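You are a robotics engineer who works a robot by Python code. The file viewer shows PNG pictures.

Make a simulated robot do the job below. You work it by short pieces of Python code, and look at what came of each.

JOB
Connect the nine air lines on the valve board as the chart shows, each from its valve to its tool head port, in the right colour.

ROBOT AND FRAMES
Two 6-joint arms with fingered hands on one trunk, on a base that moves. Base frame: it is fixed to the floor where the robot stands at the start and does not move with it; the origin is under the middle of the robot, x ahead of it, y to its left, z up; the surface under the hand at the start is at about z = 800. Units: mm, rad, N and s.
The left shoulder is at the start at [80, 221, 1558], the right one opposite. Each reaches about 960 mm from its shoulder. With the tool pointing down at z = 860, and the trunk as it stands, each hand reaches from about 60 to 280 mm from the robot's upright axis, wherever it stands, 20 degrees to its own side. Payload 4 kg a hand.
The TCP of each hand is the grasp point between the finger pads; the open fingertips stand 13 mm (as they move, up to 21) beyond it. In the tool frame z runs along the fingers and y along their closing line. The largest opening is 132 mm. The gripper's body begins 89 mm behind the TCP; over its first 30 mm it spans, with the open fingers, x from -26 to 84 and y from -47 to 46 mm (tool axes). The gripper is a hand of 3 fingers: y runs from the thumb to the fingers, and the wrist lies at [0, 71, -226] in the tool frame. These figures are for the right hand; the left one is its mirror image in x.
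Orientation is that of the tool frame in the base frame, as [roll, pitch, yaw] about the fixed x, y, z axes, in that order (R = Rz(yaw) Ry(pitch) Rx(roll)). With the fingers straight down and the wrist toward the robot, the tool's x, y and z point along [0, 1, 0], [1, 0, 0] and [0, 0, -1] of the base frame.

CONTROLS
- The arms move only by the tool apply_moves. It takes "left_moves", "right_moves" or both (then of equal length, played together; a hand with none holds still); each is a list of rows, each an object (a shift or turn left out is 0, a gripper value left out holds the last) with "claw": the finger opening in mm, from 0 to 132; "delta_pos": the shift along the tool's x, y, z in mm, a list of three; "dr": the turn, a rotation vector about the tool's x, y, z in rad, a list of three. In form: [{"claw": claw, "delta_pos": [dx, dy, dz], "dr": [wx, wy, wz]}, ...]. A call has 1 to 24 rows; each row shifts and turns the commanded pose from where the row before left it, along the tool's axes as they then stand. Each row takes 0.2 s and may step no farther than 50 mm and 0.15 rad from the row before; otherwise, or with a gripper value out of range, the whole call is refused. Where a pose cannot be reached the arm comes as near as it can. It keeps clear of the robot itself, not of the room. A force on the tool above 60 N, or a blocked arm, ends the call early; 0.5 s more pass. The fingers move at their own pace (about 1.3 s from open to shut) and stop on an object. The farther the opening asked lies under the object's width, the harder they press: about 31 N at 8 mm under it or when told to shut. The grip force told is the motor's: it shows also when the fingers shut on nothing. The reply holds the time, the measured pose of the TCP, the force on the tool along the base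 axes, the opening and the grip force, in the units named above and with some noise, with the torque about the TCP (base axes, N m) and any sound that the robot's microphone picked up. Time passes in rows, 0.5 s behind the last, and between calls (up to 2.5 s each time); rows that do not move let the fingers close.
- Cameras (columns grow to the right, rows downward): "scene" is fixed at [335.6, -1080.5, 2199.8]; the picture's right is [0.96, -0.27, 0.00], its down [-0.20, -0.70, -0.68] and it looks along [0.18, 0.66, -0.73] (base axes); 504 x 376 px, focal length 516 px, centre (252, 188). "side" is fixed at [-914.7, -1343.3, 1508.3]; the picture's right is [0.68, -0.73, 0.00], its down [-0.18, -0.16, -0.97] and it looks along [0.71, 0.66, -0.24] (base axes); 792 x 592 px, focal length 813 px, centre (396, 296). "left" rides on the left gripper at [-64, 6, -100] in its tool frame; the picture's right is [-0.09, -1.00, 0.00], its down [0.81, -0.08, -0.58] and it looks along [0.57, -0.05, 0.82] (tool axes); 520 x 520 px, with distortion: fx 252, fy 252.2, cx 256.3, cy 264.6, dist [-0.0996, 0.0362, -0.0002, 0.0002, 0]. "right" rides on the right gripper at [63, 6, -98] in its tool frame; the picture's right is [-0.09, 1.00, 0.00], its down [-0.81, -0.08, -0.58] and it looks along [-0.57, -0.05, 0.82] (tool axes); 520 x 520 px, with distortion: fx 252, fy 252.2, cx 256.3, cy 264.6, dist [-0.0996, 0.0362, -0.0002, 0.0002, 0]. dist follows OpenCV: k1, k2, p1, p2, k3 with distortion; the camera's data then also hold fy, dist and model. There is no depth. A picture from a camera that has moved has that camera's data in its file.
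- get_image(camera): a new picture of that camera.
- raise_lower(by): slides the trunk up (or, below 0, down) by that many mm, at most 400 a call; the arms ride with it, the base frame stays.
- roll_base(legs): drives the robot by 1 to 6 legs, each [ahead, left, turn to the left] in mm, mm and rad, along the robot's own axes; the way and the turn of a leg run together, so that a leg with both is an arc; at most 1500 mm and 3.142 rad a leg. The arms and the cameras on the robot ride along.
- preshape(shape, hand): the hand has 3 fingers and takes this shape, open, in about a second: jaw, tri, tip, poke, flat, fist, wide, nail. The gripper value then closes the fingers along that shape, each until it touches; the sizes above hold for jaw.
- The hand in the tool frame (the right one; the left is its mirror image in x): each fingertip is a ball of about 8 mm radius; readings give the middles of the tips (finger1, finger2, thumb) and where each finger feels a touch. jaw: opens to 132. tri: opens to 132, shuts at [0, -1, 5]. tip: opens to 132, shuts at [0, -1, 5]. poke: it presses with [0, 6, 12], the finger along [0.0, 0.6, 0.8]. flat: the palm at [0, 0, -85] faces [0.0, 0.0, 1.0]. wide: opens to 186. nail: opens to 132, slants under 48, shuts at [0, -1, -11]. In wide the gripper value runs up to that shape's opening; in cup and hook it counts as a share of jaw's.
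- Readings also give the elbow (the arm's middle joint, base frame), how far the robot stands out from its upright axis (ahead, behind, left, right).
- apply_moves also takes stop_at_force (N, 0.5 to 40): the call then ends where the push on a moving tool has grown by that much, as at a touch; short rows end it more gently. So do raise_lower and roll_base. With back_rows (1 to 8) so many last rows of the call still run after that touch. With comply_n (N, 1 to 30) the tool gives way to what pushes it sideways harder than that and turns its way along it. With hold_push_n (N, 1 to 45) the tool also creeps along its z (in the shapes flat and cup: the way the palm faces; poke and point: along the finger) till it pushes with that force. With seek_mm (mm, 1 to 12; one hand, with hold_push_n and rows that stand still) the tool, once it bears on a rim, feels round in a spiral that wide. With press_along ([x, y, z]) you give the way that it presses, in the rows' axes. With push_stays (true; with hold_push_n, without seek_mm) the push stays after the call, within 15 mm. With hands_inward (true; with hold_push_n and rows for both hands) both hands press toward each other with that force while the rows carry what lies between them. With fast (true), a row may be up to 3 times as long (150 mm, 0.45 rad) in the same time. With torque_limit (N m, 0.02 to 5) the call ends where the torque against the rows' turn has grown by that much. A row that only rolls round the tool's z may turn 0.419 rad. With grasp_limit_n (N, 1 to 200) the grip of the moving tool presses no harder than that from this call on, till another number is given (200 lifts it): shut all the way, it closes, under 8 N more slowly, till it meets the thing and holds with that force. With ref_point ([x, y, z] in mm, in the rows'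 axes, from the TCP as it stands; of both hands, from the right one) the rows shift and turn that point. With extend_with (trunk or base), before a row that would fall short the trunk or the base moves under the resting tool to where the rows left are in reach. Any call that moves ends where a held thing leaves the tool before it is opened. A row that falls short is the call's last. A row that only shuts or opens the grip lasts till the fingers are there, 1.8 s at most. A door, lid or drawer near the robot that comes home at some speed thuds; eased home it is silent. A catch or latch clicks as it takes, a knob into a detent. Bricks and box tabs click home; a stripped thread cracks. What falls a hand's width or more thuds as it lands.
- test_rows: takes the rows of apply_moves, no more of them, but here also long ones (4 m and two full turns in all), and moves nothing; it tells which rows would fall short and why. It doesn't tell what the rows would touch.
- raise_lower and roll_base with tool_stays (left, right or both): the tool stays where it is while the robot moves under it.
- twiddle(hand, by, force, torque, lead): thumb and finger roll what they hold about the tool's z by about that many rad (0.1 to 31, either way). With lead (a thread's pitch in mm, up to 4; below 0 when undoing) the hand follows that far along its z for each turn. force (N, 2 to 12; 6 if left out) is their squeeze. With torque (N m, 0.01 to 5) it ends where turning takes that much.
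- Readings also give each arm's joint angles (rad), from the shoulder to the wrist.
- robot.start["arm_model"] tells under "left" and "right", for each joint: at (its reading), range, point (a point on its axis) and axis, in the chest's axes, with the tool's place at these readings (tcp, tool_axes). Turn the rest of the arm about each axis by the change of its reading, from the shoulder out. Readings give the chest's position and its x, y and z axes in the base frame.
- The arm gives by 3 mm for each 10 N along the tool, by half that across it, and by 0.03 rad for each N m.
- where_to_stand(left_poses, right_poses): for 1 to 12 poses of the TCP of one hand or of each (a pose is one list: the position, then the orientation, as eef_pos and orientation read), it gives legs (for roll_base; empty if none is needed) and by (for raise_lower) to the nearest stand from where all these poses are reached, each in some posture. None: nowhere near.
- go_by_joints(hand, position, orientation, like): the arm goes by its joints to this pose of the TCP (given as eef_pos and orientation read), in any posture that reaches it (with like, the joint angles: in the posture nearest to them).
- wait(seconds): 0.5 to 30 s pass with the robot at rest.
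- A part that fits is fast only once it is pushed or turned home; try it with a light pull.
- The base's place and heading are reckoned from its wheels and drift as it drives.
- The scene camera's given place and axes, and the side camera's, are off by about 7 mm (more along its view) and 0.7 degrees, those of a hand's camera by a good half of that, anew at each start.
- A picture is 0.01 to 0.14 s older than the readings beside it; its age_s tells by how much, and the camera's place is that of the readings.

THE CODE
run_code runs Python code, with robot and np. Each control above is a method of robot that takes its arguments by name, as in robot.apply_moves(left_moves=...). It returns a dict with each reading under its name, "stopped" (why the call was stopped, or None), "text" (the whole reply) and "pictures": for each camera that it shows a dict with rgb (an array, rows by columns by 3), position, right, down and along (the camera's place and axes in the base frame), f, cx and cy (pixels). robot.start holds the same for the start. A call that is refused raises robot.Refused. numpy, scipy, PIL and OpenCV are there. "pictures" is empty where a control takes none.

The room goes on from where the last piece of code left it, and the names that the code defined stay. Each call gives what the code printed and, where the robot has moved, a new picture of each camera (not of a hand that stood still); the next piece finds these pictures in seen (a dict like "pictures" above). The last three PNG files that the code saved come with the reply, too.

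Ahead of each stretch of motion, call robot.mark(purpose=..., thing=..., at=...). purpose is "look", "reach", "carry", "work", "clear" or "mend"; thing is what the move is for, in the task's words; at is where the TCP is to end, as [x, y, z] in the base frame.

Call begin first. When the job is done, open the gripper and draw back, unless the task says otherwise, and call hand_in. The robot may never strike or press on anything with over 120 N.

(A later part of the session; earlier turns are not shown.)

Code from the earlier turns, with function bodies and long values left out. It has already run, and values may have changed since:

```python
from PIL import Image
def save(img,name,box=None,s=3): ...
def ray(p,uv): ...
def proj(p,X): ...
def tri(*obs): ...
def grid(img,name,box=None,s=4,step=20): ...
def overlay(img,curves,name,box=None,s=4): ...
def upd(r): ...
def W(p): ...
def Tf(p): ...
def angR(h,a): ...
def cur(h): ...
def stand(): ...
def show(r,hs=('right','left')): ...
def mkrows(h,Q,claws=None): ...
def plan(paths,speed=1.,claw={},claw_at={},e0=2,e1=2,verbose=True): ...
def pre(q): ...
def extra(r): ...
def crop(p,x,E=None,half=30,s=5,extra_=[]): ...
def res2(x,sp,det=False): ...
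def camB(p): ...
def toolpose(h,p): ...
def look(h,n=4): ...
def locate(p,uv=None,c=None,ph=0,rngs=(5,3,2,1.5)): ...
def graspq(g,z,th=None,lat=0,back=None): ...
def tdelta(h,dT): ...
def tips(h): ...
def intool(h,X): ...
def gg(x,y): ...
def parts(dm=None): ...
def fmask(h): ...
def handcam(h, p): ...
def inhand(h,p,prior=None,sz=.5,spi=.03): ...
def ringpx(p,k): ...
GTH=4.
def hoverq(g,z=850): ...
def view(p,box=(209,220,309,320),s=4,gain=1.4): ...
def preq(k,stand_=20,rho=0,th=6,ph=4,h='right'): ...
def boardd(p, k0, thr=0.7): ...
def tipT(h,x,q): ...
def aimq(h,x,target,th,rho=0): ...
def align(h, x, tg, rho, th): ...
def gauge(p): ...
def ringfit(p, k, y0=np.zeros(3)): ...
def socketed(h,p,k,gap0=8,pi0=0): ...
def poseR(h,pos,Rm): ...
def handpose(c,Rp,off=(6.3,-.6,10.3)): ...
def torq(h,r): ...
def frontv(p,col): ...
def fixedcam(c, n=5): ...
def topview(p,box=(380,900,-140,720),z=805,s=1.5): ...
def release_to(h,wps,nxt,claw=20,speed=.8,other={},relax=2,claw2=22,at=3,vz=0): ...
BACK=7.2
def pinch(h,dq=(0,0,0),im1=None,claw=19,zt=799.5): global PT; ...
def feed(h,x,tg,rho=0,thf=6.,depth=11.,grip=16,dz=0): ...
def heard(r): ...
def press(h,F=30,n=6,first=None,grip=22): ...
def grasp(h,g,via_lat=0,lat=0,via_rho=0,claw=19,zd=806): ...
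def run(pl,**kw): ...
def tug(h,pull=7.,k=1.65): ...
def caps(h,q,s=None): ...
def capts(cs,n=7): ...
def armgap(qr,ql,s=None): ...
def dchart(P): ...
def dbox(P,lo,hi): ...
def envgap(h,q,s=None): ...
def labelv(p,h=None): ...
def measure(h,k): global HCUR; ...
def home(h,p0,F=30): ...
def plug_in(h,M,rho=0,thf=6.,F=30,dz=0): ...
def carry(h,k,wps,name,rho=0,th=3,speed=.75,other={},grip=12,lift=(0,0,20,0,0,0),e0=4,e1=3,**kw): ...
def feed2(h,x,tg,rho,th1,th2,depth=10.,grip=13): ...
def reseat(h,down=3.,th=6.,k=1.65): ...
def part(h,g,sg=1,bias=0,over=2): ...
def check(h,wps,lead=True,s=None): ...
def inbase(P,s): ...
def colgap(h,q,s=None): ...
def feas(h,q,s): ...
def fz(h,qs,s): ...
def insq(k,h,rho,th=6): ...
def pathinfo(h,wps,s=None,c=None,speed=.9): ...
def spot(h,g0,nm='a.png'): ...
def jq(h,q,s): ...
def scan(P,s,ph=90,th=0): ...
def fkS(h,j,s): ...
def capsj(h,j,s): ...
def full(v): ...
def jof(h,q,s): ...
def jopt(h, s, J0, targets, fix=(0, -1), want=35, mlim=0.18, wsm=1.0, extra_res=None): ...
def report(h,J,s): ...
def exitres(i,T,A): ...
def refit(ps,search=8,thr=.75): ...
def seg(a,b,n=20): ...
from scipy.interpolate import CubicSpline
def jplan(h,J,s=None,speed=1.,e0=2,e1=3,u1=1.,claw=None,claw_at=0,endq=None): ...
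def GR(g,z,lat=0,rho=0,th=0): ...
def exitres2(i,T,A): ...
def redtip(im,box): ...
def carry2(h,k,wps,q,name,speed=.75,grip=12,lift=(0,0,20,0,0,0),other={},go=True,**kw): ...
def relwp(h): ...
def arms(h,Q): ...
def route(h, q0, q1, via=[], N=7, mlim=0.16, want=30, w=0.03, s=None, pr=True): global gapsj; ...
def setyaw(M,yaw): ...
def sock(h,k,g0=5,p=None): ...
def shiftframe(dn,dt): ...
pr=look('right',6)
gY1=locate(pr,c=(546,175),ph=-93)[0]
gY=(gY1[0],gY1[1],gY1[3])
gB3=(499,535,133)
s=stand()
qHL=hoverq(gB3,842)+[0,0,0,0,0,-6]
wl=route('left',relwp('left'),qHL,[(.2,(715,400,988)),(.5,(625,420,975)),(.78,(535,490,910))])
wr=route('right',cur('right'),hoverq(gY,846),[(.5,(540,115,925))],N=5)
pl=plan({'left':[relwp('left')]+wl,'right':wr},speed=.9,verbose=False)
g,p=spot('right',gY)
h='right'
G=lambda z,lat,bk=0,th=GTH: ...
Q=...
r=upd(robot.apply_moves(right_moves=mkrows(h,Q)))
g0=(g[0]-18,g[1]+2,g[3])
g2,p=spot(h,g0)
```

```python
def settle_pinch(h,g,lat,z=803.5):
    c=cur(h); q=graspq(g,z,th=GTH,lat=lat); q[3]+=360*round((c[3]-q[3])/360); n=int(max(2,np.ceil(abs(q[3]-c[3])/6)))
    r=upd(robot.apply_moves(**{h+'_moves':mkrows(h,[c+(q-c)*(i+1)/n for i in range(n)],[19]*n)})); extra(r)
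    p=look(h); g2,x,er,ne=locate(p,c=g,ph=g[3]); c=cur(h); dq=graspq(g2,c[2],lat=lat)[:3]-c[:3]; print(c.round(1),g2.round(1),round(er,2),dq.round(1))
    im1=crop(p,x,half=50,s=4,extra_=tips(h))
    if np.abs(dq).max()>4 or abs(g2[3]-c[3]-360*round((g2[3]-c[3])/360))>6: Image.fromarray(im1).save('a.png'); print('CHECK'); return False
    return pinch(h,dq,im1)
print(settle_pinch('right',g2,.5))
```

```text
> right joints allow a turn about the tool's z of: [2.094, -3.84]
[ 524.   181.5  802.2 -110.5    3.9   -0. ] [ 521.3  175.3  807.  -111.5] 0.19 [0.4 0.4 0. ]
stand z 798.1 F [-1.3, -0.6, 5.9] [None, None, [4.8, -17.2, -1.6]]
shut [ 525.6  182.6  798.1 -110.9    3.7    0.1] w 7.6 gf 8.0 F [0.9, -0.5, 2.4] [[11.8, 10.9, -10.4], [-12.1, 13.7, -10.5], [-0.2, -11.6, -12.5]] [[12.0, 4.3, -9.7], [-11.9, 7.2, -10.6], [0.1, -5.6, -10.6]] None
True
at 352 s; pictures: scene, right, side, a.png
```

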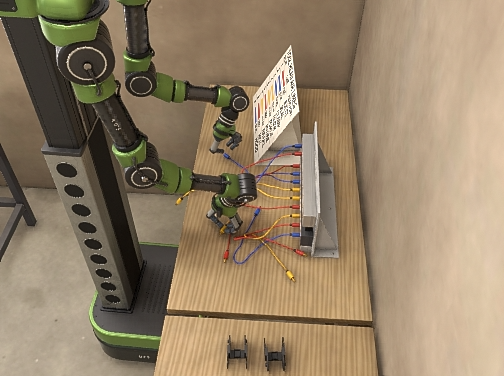

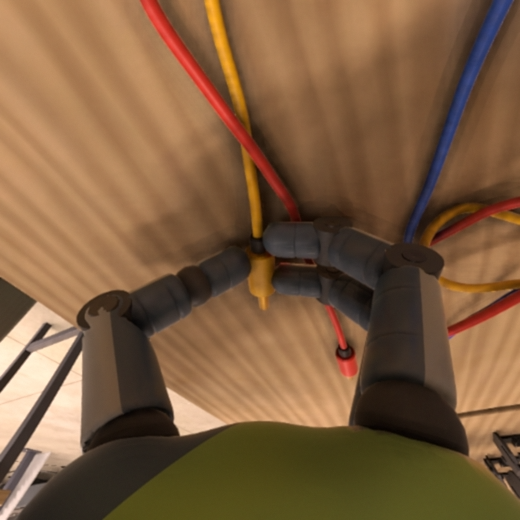

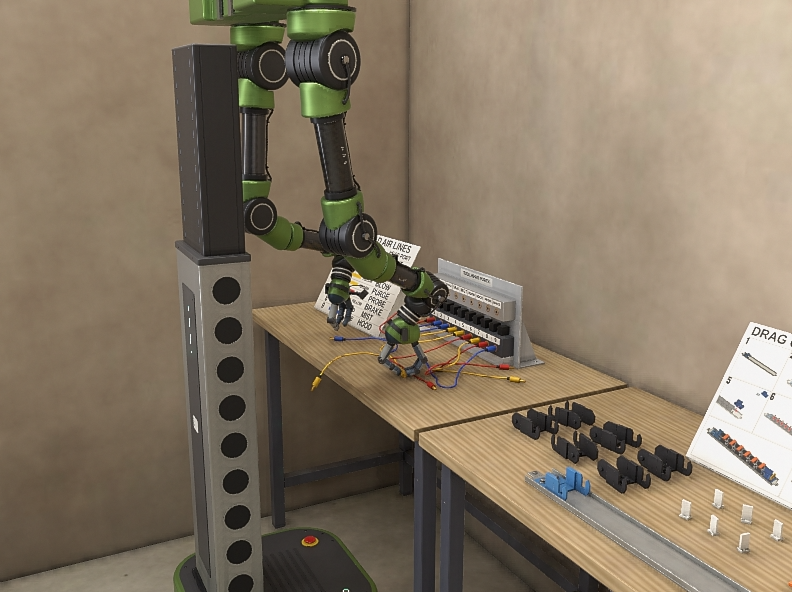

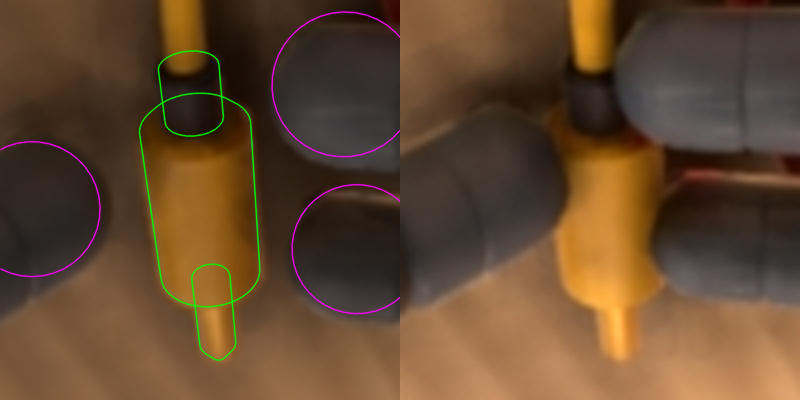

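```python
c=cur('right'); qv=preq('u3',rho=22,th=3,h='right')+[-1,0,1,0,0,0]; q0=c+[-3,0,18,0,0,2]; print(qv.round(1))
wps=route('right',q0,qv,[(.25,(492,240,862)),(.5,(530,310,925)),(.78,(640,355,962))],w=.05)
M=carry2('right','u3',wps[:-1],qv,'valve 5 yellow line to port PURGE',speed=.8,grip=11,lift=(-3,0,18,0,0,2))
sc=fixedcam('scene',3); Image.fromarray(topview(sc,(320,830,-60,700),s=1.6)).save('b.png')
```

```text
[725.9 375.  943.7   4.    3.   22. ]
[[498 220 846 -89  -9   5]
 [500 264 885 -70 -18  14]
 [532 309 925 -51 -20  25]
 [592 340 954 -32 -14  30]
 [662 361 959 -14  -5  29]
 [726 375 944   4   3  22]]
margin [0.27, 0.24, 0.22, 0.21, 0.19, 0.17, 0.16, 0.16, 0.16, 0.16, 0.16, 0.16, 0.16, 0.15, 0.16, 0.17, 0.2, 0.24, 0.3, 0.38, 0.44, 0.47]
env [145, 163, 175, 183, 188, 192, 197, 203, 209, 215, 213, 205, 195, 182, 165, 146, 123, 102, 79, 59, 46, 40]
col [136, 122, 116, 112, 110, 109, 108, 107, 107, 107, 107, 109, 112, 117, 125, 138, 155, 164, 167, 169, 171, 172]
arms (102, 'f2', 'cam')
w 7.1 gf 10.8 F [-0.2, 0.3, 0.4] None
pose [722.3 375.6 945.4   4.    3.   22. ] plug in hand [ 7.9 -0.4  8.5] [-2.2 -2.4] 0.43 65 board [-2.1 -0.2 -0.3] {'u3': 0.94, 'u4': 0.95, 'u6': 0.9} tip-socket [-22.3   1.4   3.7]
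at 357 s; pictures: scene, right, side, a.png, b.png
```

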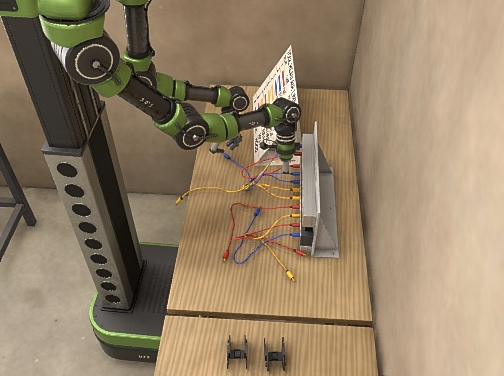

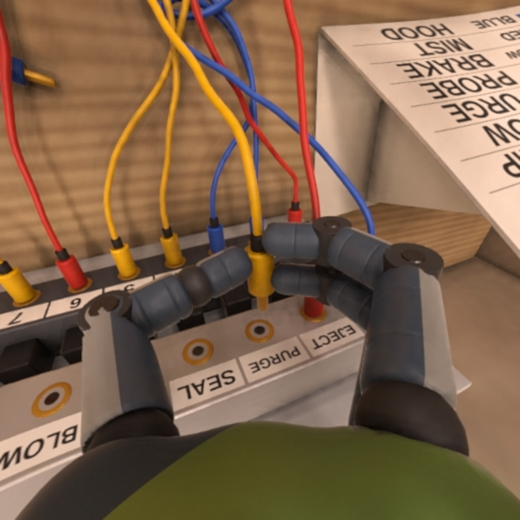

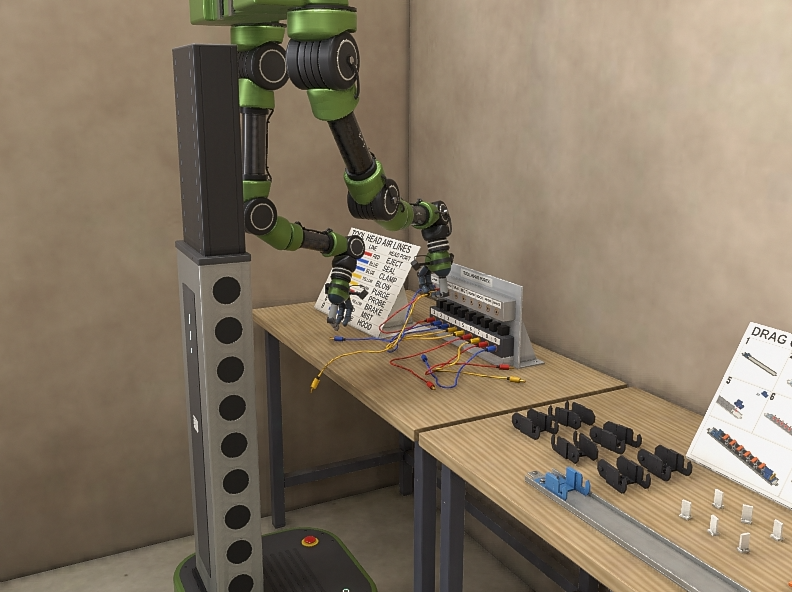

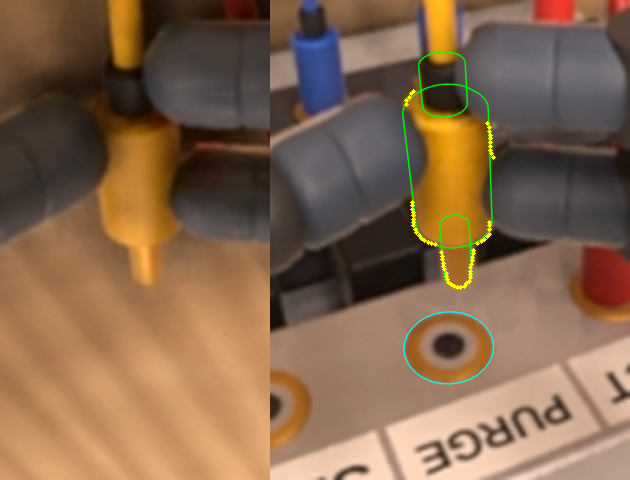

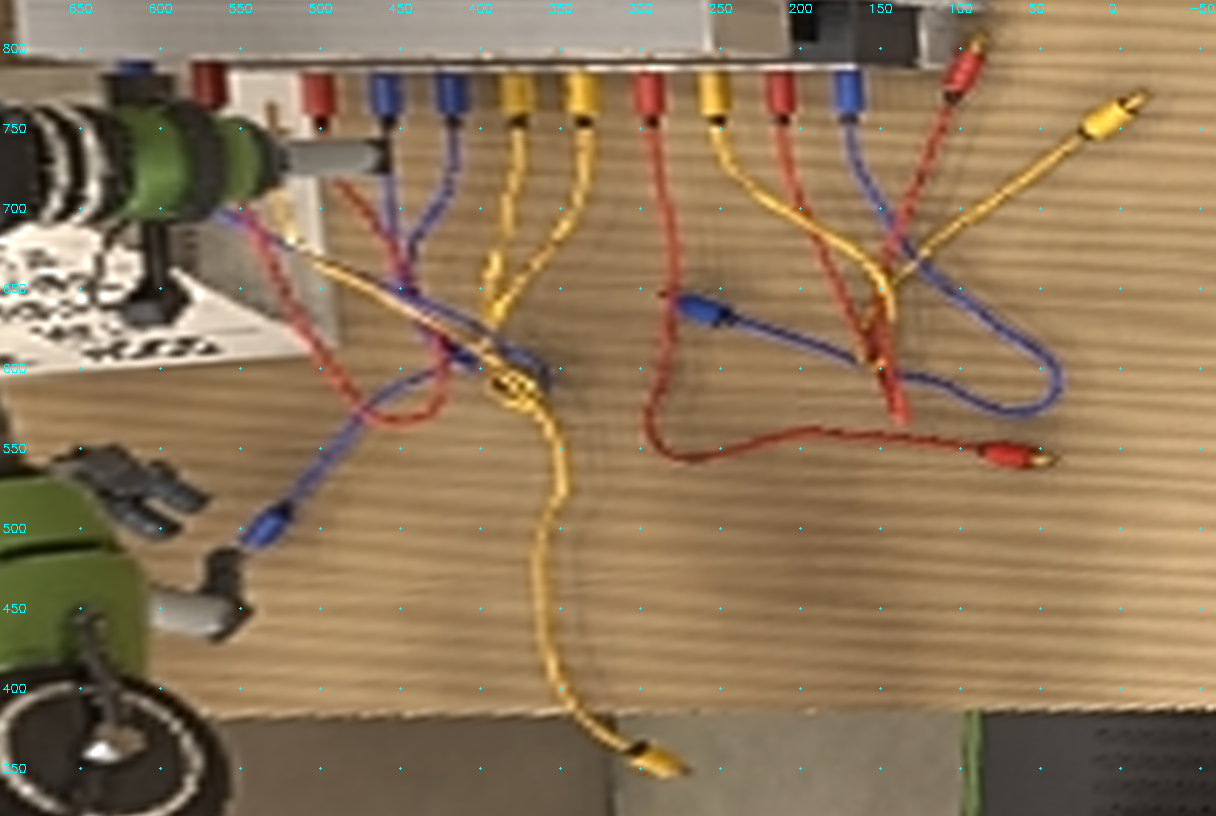

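```python
r=plug_in('right',M,rho=22,thf=2.4,F=32)
```

```text
fed [741.  374.8 938.1   2.7   3.3  22. ] aim [755.7 375.3 941.5   2.4   3.3  21.9] F [-0.2  0.2  0. ] [-0.01  0.01  0.02] w 0.2 gf 10.1 None stopped in row 6 (right hand): the held thing left the tool; the commanded pose is now the measured one
depth -3.3 label 321.0 []
CHECK
at 359 s; pictures: scene, right, side, a.png
```

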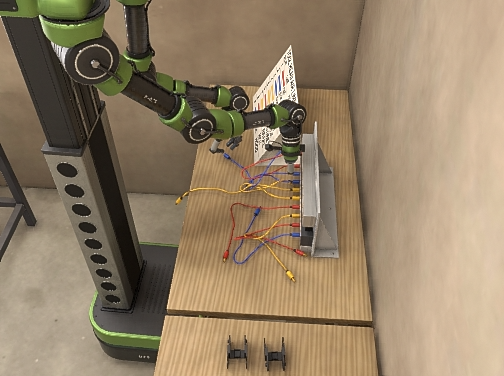

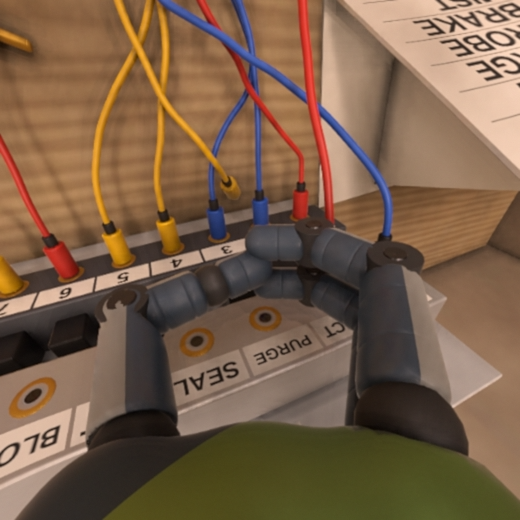

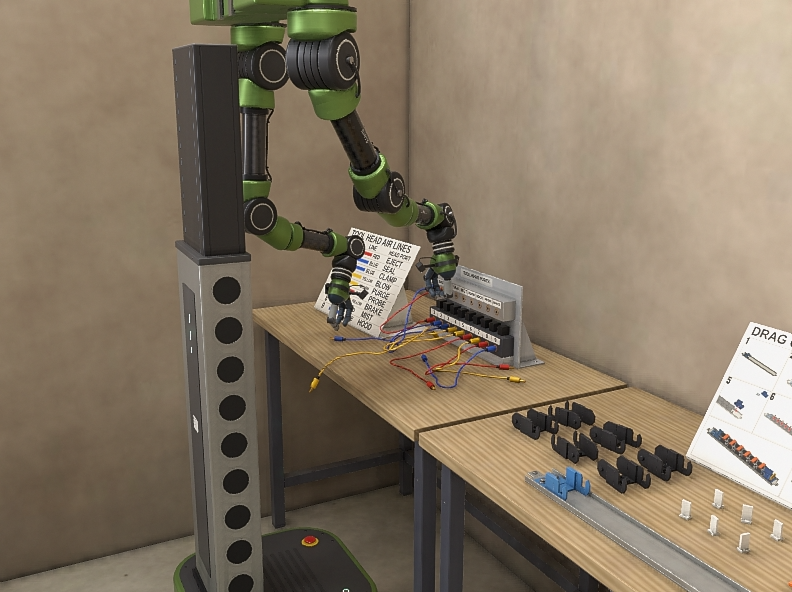

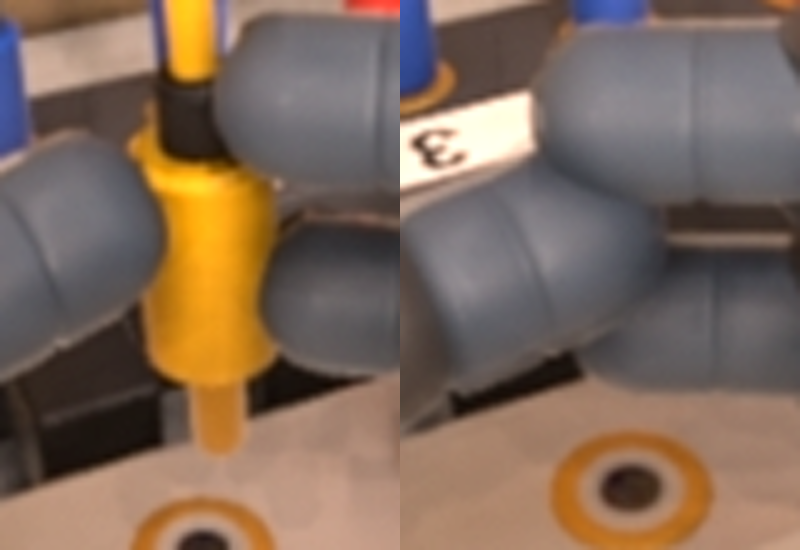

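```python
p=look('right',6); save(np.clip(p['rgb']*1.3,0,255).astype(np.uint8),'a.png',(100,0,400,280),4)
sd=fixedcam('side',8); save(sd['rgb'],'b.png',(370,270,490,370),10)
sc=fixedcam('scene',8); save(sc['rgb'],'c.png',(220,140,320,220),12)
pY=p; print(cur('right').round(1))
```

```text
[741.1 374.8 938.    2.7   3.3  22. ]
at 359 s; pictures: a.png, b.png, c.png
```

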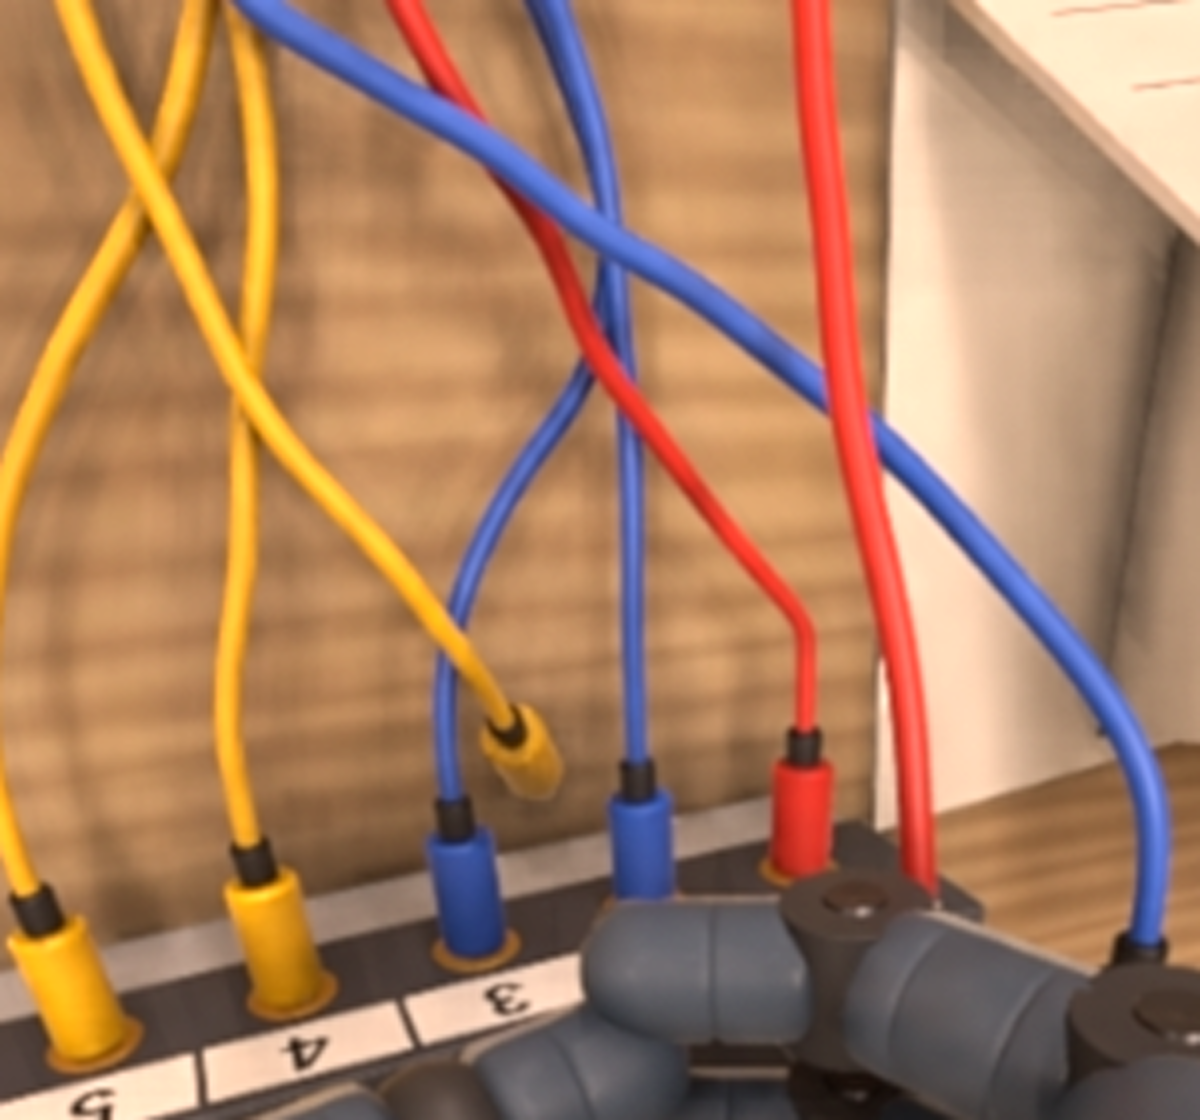

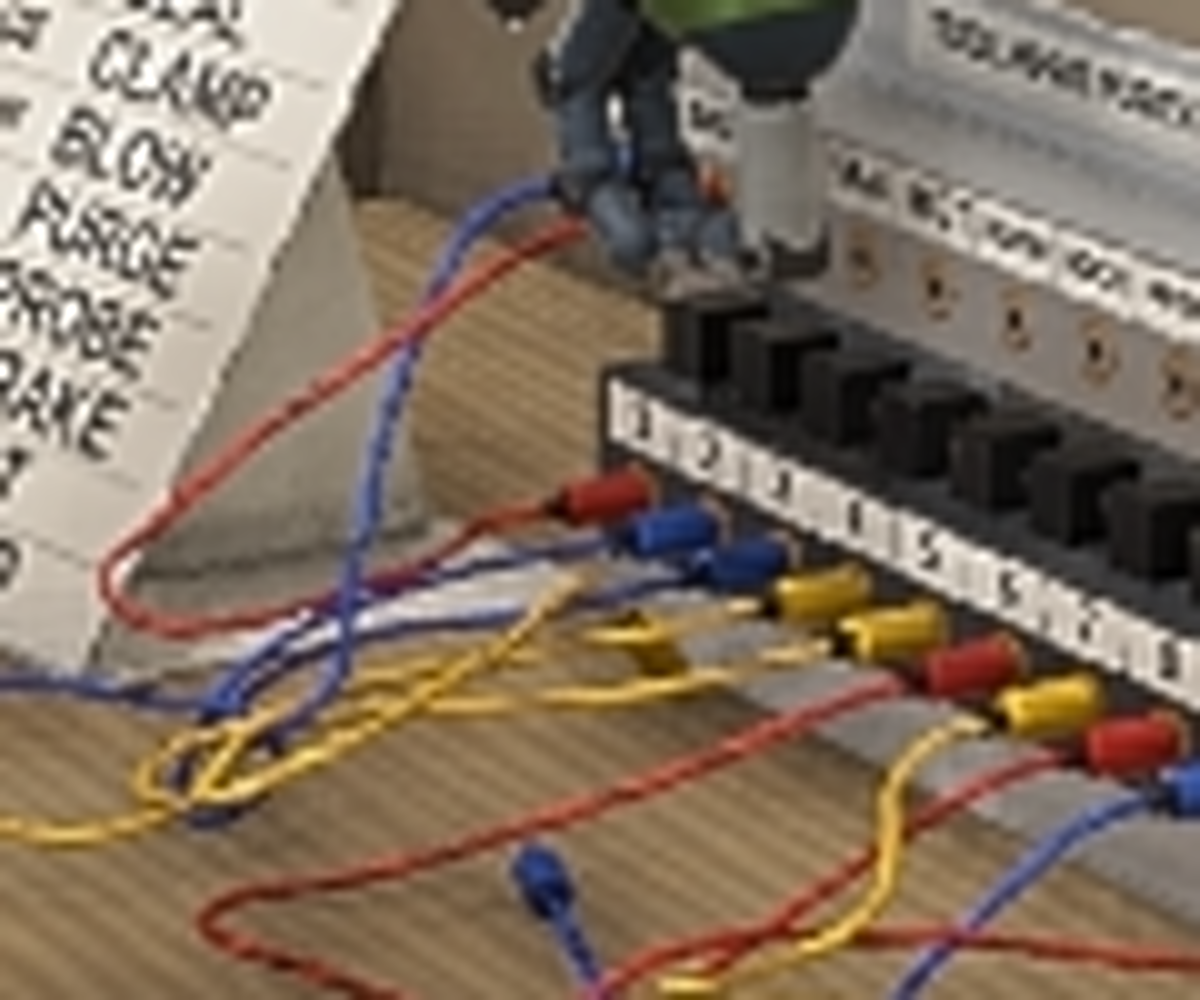

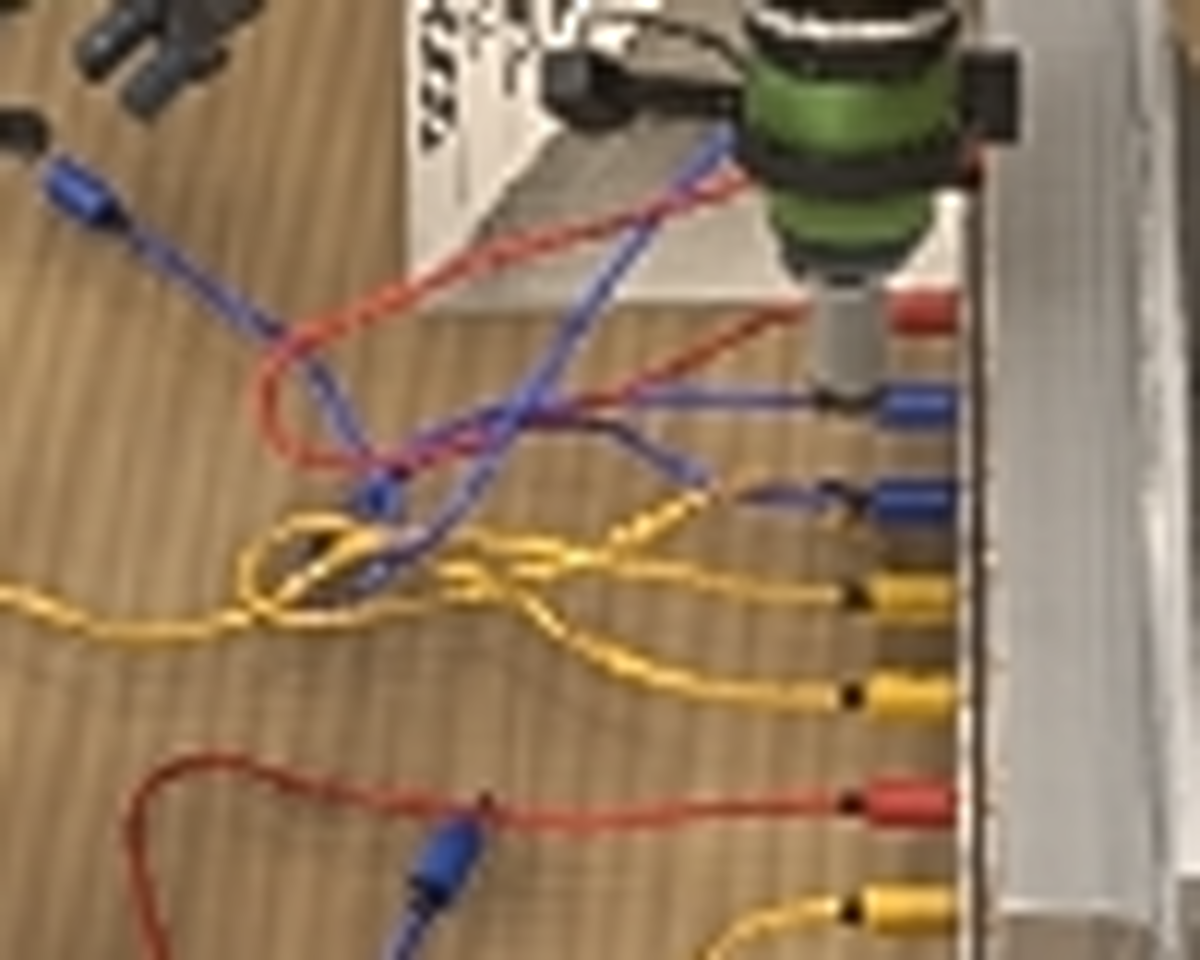

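```python
h='right'; wps=[np.array([712,358,935,15,3,21.]),np.array([688,350,902,30,0,18.])]
Q=pathinfo(h,wps,speed=.5); print(arms(h,Q))
robot.mark(purpose='mend',thing='dropped yellow line of valve 5',at=W([695,360,840]).tolist())
r=run(plan({h:wps},speed=.5,claw={h:20},verbose=False)); show(r,[h]); pY2=look(h,6)
grid(np.clip(pY2['rgb']*1.3,0,255).astype(np.uint8),'a.png',(130,60,390,330),4); grid(np.clip(pY['rgb']*1.3,0,255).astype(np.uint8),'b.png',(90,0,330,250),4)
```

```text
margin [0.48, 0.51, 0.5, 0.5, 0.51, 0.53, 0.56, 0.58, 0.54, 0.52]
env [28, 33, 37, 41, 43, 45, 45, 42, 41, 40]
col [174, 173, 171, 170, 170, 169, 169, 169, 169, 169]
(114, 'f', 'cam')
t 362.4 stopped: None
  right [687.5 350.6 902.8  29.7   0.2  17.9] F [-0.889  0.435  0.4  ] w 19.3 gf 0.0 [[11.6, 17.6, -9.8], [-12.7, 17.7, -11.4], [-0.1, -18.8, -12.4]] q [-0.651, 0.459, 0.0, 0.878, -0.389, -1.386, -1.398]
at 362 s; pictures: scene, right, side, a.png, b.png
```

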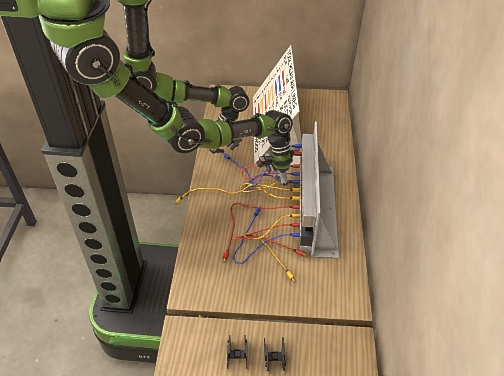

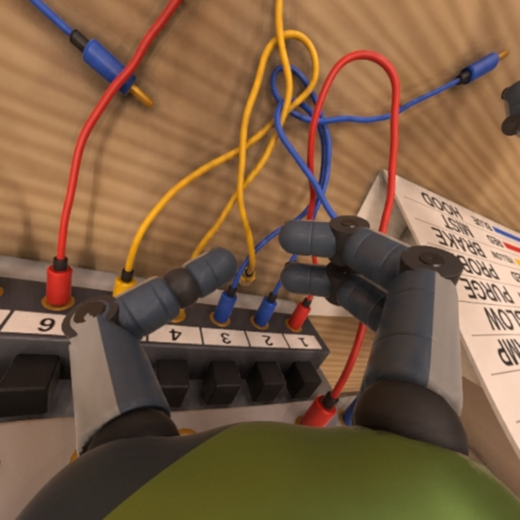

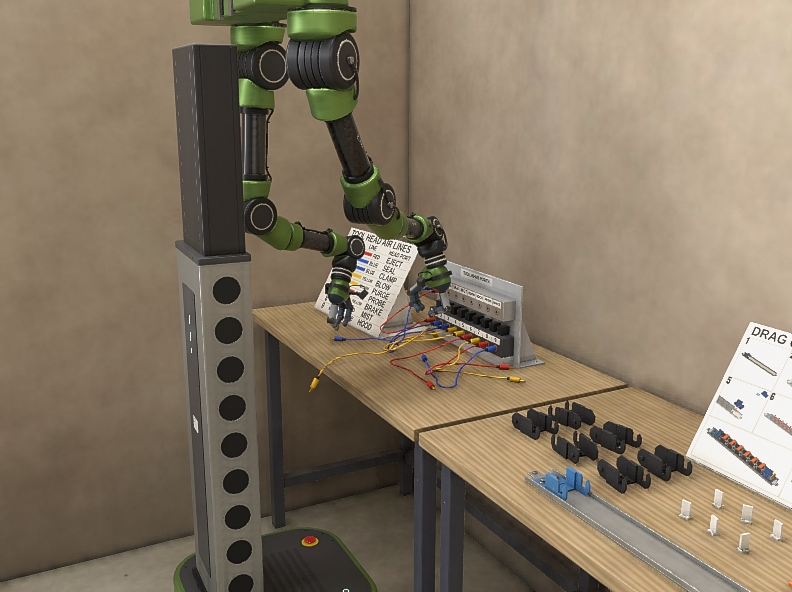

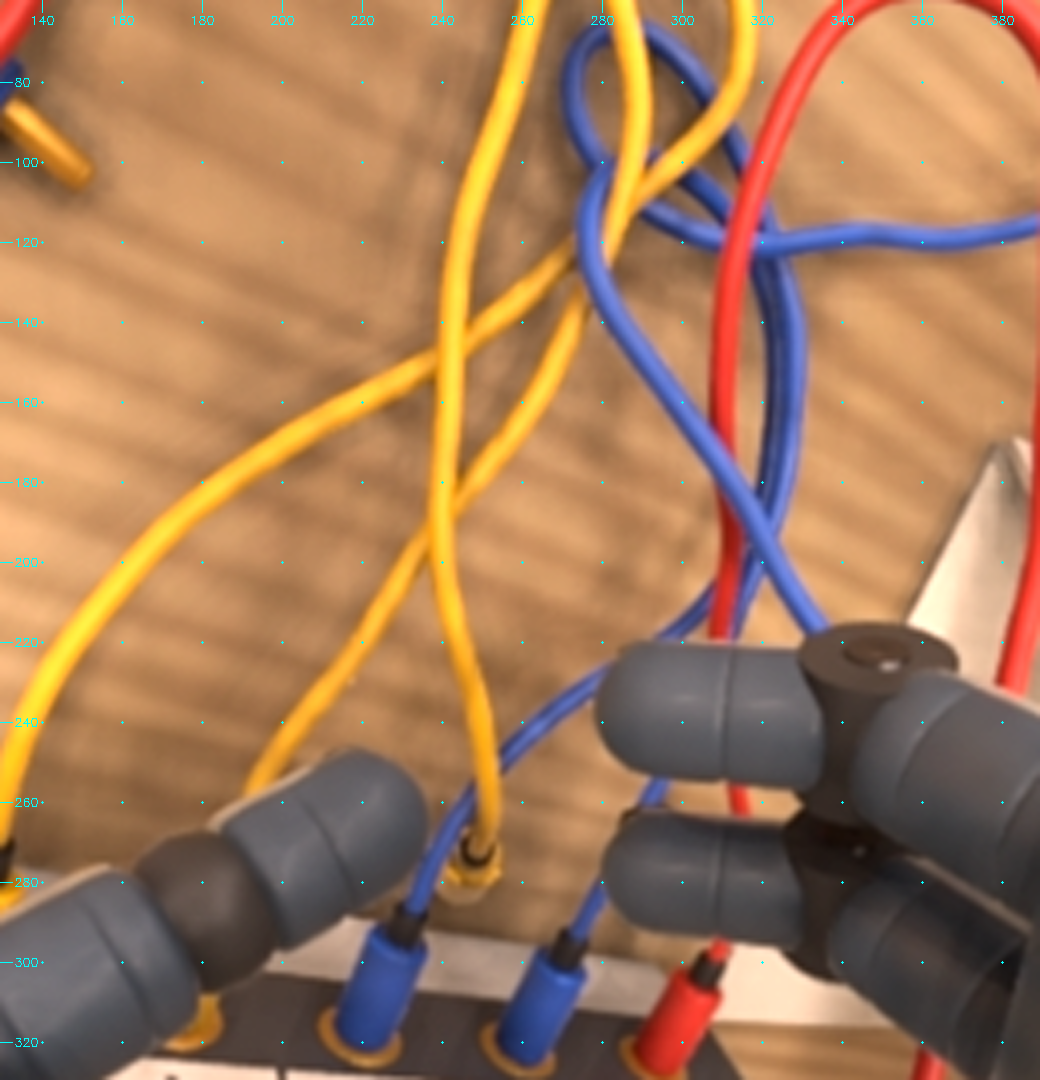

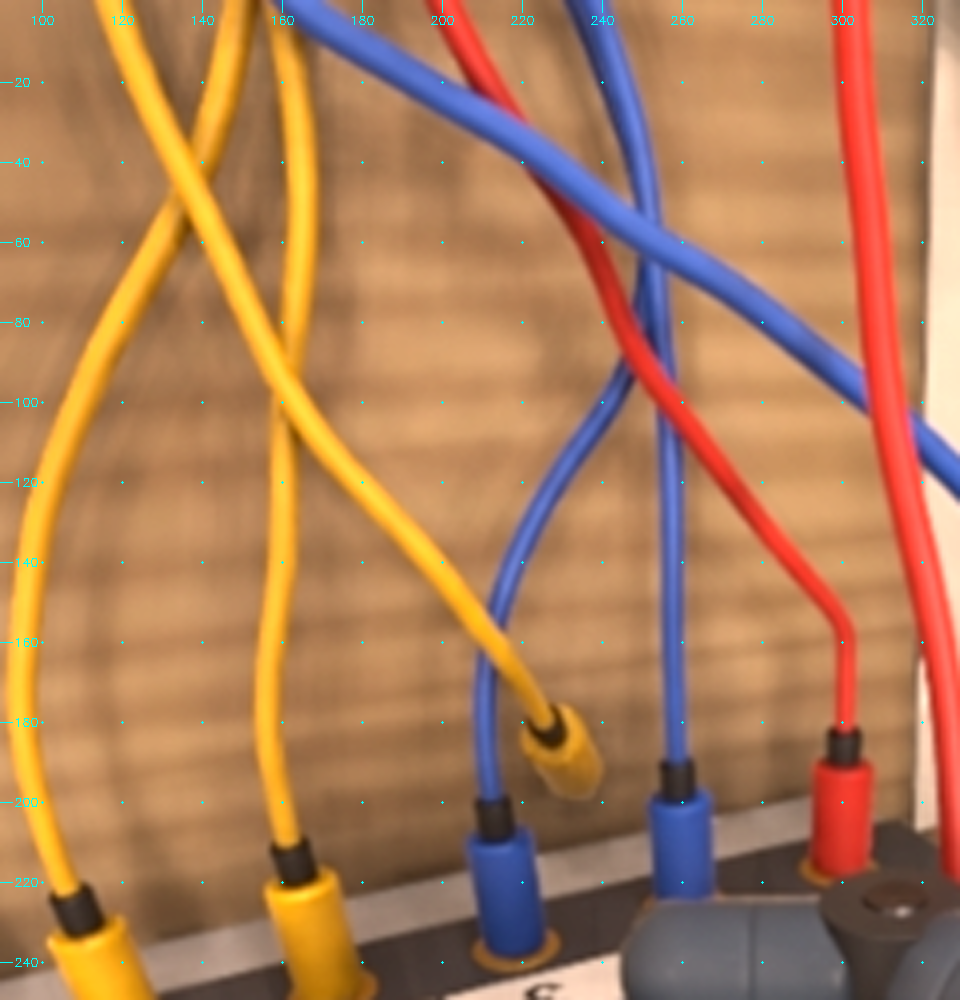

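```python
def dens(c,n=400):
    c=np.array(c,float); s=np.r_[0,np.cumsum(np.linalg.norm(np.diff(c,axis=0),axis=1))]; return CubicSpline(s,c)(np.linspace(0,s[-1],n))
def stereo(p1,c1,p2,c2):
    R2=[ray(p2,uv) for uv in dens(c2,200)]; o=[]
    for uv in c1:
        o1,d1=ray(p1,uv); e=[abs((r[0]-o1)@np.cross(d1,r[1]))/np.linalg.norm(np.cross(d1,r[1])) for r in R2]; i=int(np.argmin(e)); X,er=tri((p1,uv),(p2,dens(c2,200)[i])); o.append(np.r_[Tf(X),e[i]])
    return np.array(o).round(1)
y1a=[(117,0),(127,24),(137,45),(148,69),(161,96),(175,115),(192,135),(203,148),(213,160),(225,178)]
y1b=[(262,62),(253,90),(246,115),(242,147),(240,187),(241,207),(247,227),(251,252),(250,270)]
print(Tf(pY['position']).round(),Tf(pY2['position']).round()); print(stereo(pY,y1a,pY2,y1b))
print('Y3'); print(stereo(pY,[(165,40),(163,80),(160,120),(158,160),(157,190)],pY2,[(274,135),(262,160),(246,181),(232,200),(216,222),(195,252)]))
print('B2'); print(stereo(pY,[(246,95),(228,120),(218,140),(212,160),(211,190)],pY2,[(308,207),(295,218),(278,232),(256,250),(243,266),(234,285)]))
for uv1,uv2 in(((137,45),(242,147)),((161,96),(240,187)),((213,160),(251,253)),((226,181),(249,273))): X,e=tri((pY,uv1),(pY2,uv2)); print(Tf(X).round(1),e)
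```

```text
[ 669.  338. 1037.] [ 642.  292. 1009.]
[[629.6 341.4 832.5   0. ]
 [639.  342.9 834.3   0. ]
 [648.3 345.1 836.3   0.2]
 [660.  347.8 839.4   0.1]
 [674.6 351.3 845.6   0.1]
 [686.2 357.6 843.4   0.1]
 [698.  364.3 856.4   0.1]
 [707.6 370.6 853.5   0.1]
 [718.5 377.8 846.6   0.2]
 [736.5 387.  838.2   0.1]]
Y3
[[646.6 361.8 837.1   0.2]
 [666.2 355.3 838.5   0.2]
 [688.2 347.4 841.6   0.1]
 [712.6 339.4 843.3   0.2]
 [731.2 334.6 840.9   6.2]]
B2
[[680.1 413.8 828.8   0.1]
 [693.5 393.  845.1   0.1]
 [705.  383.2 848.1   0.2]
 [717.8 376.5 848.8   0.1]
 [739.1 371.7 851.1   0.2]]
[647.7 345.4 833.6] [0.3, 0.3]
[673.7 352.5 836.8] [1.2, 1.2]
[719.2 378.9 842.3] [0.7, 0.7]
[739.2 387.3 838.4] [0.2, 0.2]
at 362 s; pictures: none, as the robot has not moved
```

```python
h='right'; P=np.array([691,359.8,848.5]); a=[32,8,12]; Rm=angR(h,a); qP=np.r_[P-Rm@np.array([0,-1,-12.]),a]; print(qP.round(1),feas(h,qP,stand()),envgap(h,qP))
up=-Rm[:,2]; wps=[qP+np.r_[28*up,0,0,0],qP]
r=run(plan({h:wps},speed=.35,e0=1,e1=2,claw={h:13},verbose=False)); show(r,[h]); pY3=look(h,5)
Image.fromarray(overlay(np.clip(pY3['rgb']*1.4,0,255).astype(np.uint8),tips(h)+[(proj(pY3,W(P)),(0,255,0))],None,(150,140,370,350),4)).save('a.png'); print(cur(h).round(1))
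```

```text
[690.6 363.6 837.1  32.    8.   12. ] (np.float64(0.14), 50, 168) (50, 'th', 'blocks')
t 364.3 stopped: None
  right [693.2 365.1 836.2  32.    7.9  12. ] F [ 0.511 -0.565  1.2  ] w 12.5 gf 0.1 [[11.9, 13.9, -11.8], [-12.3, 13.1, -11.5], [-0.5, -16.2, -12.0]] q [-0.719, 0.581, 0.0, 0.436, -0.59, -1.042, -1.08]
[691.7 364.8 836.   32.1   7.8  12.1]
at 364 s; pictures: scene, right, side, a.png
```

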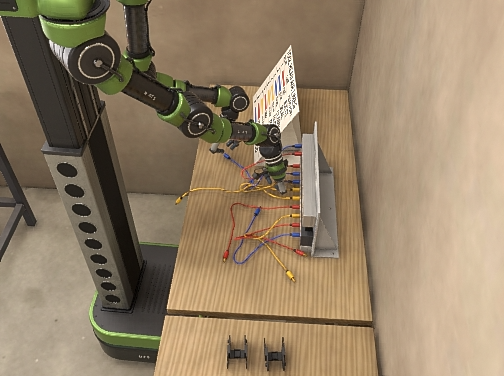

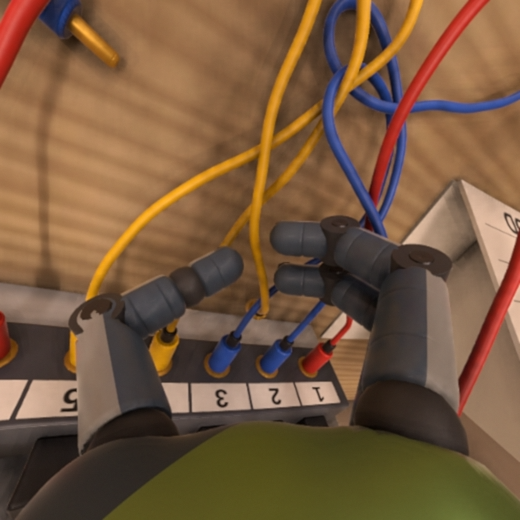

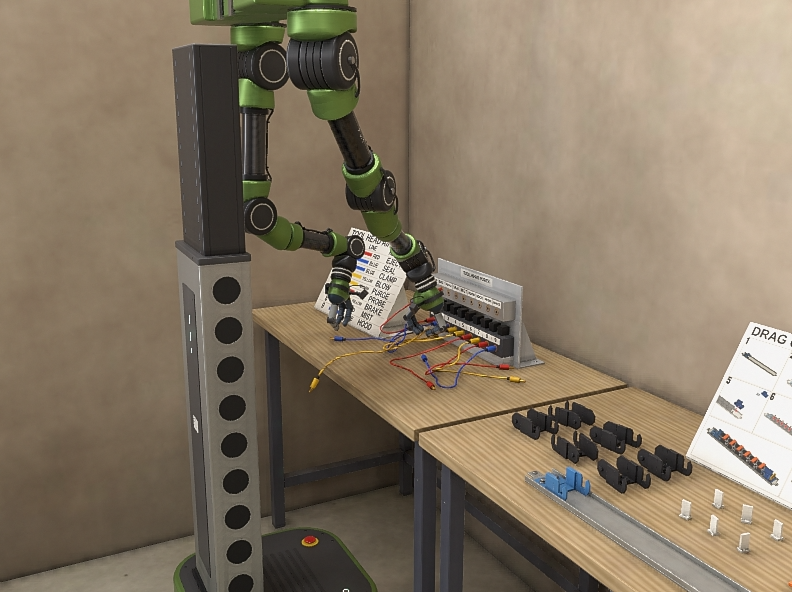

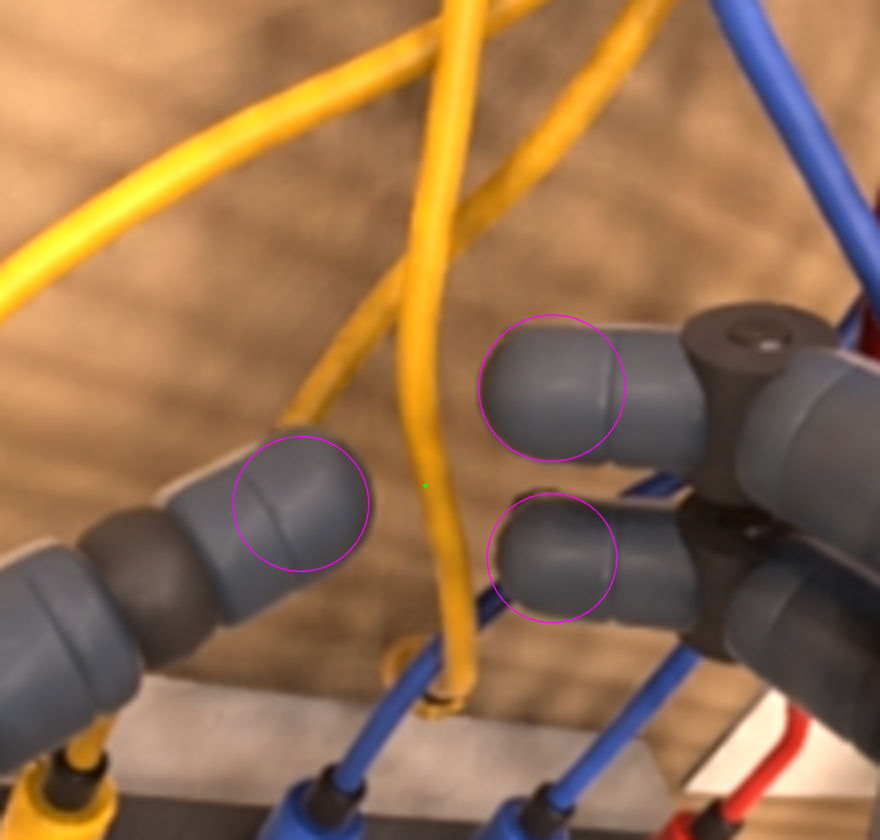

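```python
r=upd(robot.apply_moves(right_moves=[{'delta_pos':[0,0,2.5]},{'claw':0},{}],grasp_limit_n=7)); show(r,[h]); p=look(h,3); im0=view(p,(170,160,350,340),3)
if r[h+'_grip_width']>.6 or r.get(h+'_touch'):
    c=cur(h); r=run(plan({h:[c+[0,-2,22,0,0,0],c+[-8,-10,70,0,0,6]]},speed=.5,e0=2,e1=2,verbose=False)); show(r,[h]); p=look(h,3)
Image.fromarray(np.hstack([im0,view(p,(170,160,350,340),3)])).save('a.png')
sd=fixedcam('side',3); save(sd['rgb'],'b.png',(370,270,490,370),8)
```

```text
t 365.7 stopped: None
  right [692.7 365.8 835.5  32.    7.9  12. ] F [-0.219 -0.287  0.1  ] w 0.2 gf 7.0 [[12.6, 6.8, -9.4], [-12.0, 6.4, -9.1], [-0.6, -9.1, -10.8]] q [-0.723, 0.597, 0.0, 0.398, -0.599, -1.025, -1.065]
   left_mean force [-0.47, -0.15, 0.0]
   right_mean force [0.06, 0.37, 0.67]
at 366 s; pictures: scene, right, side, a.png, b.png
```

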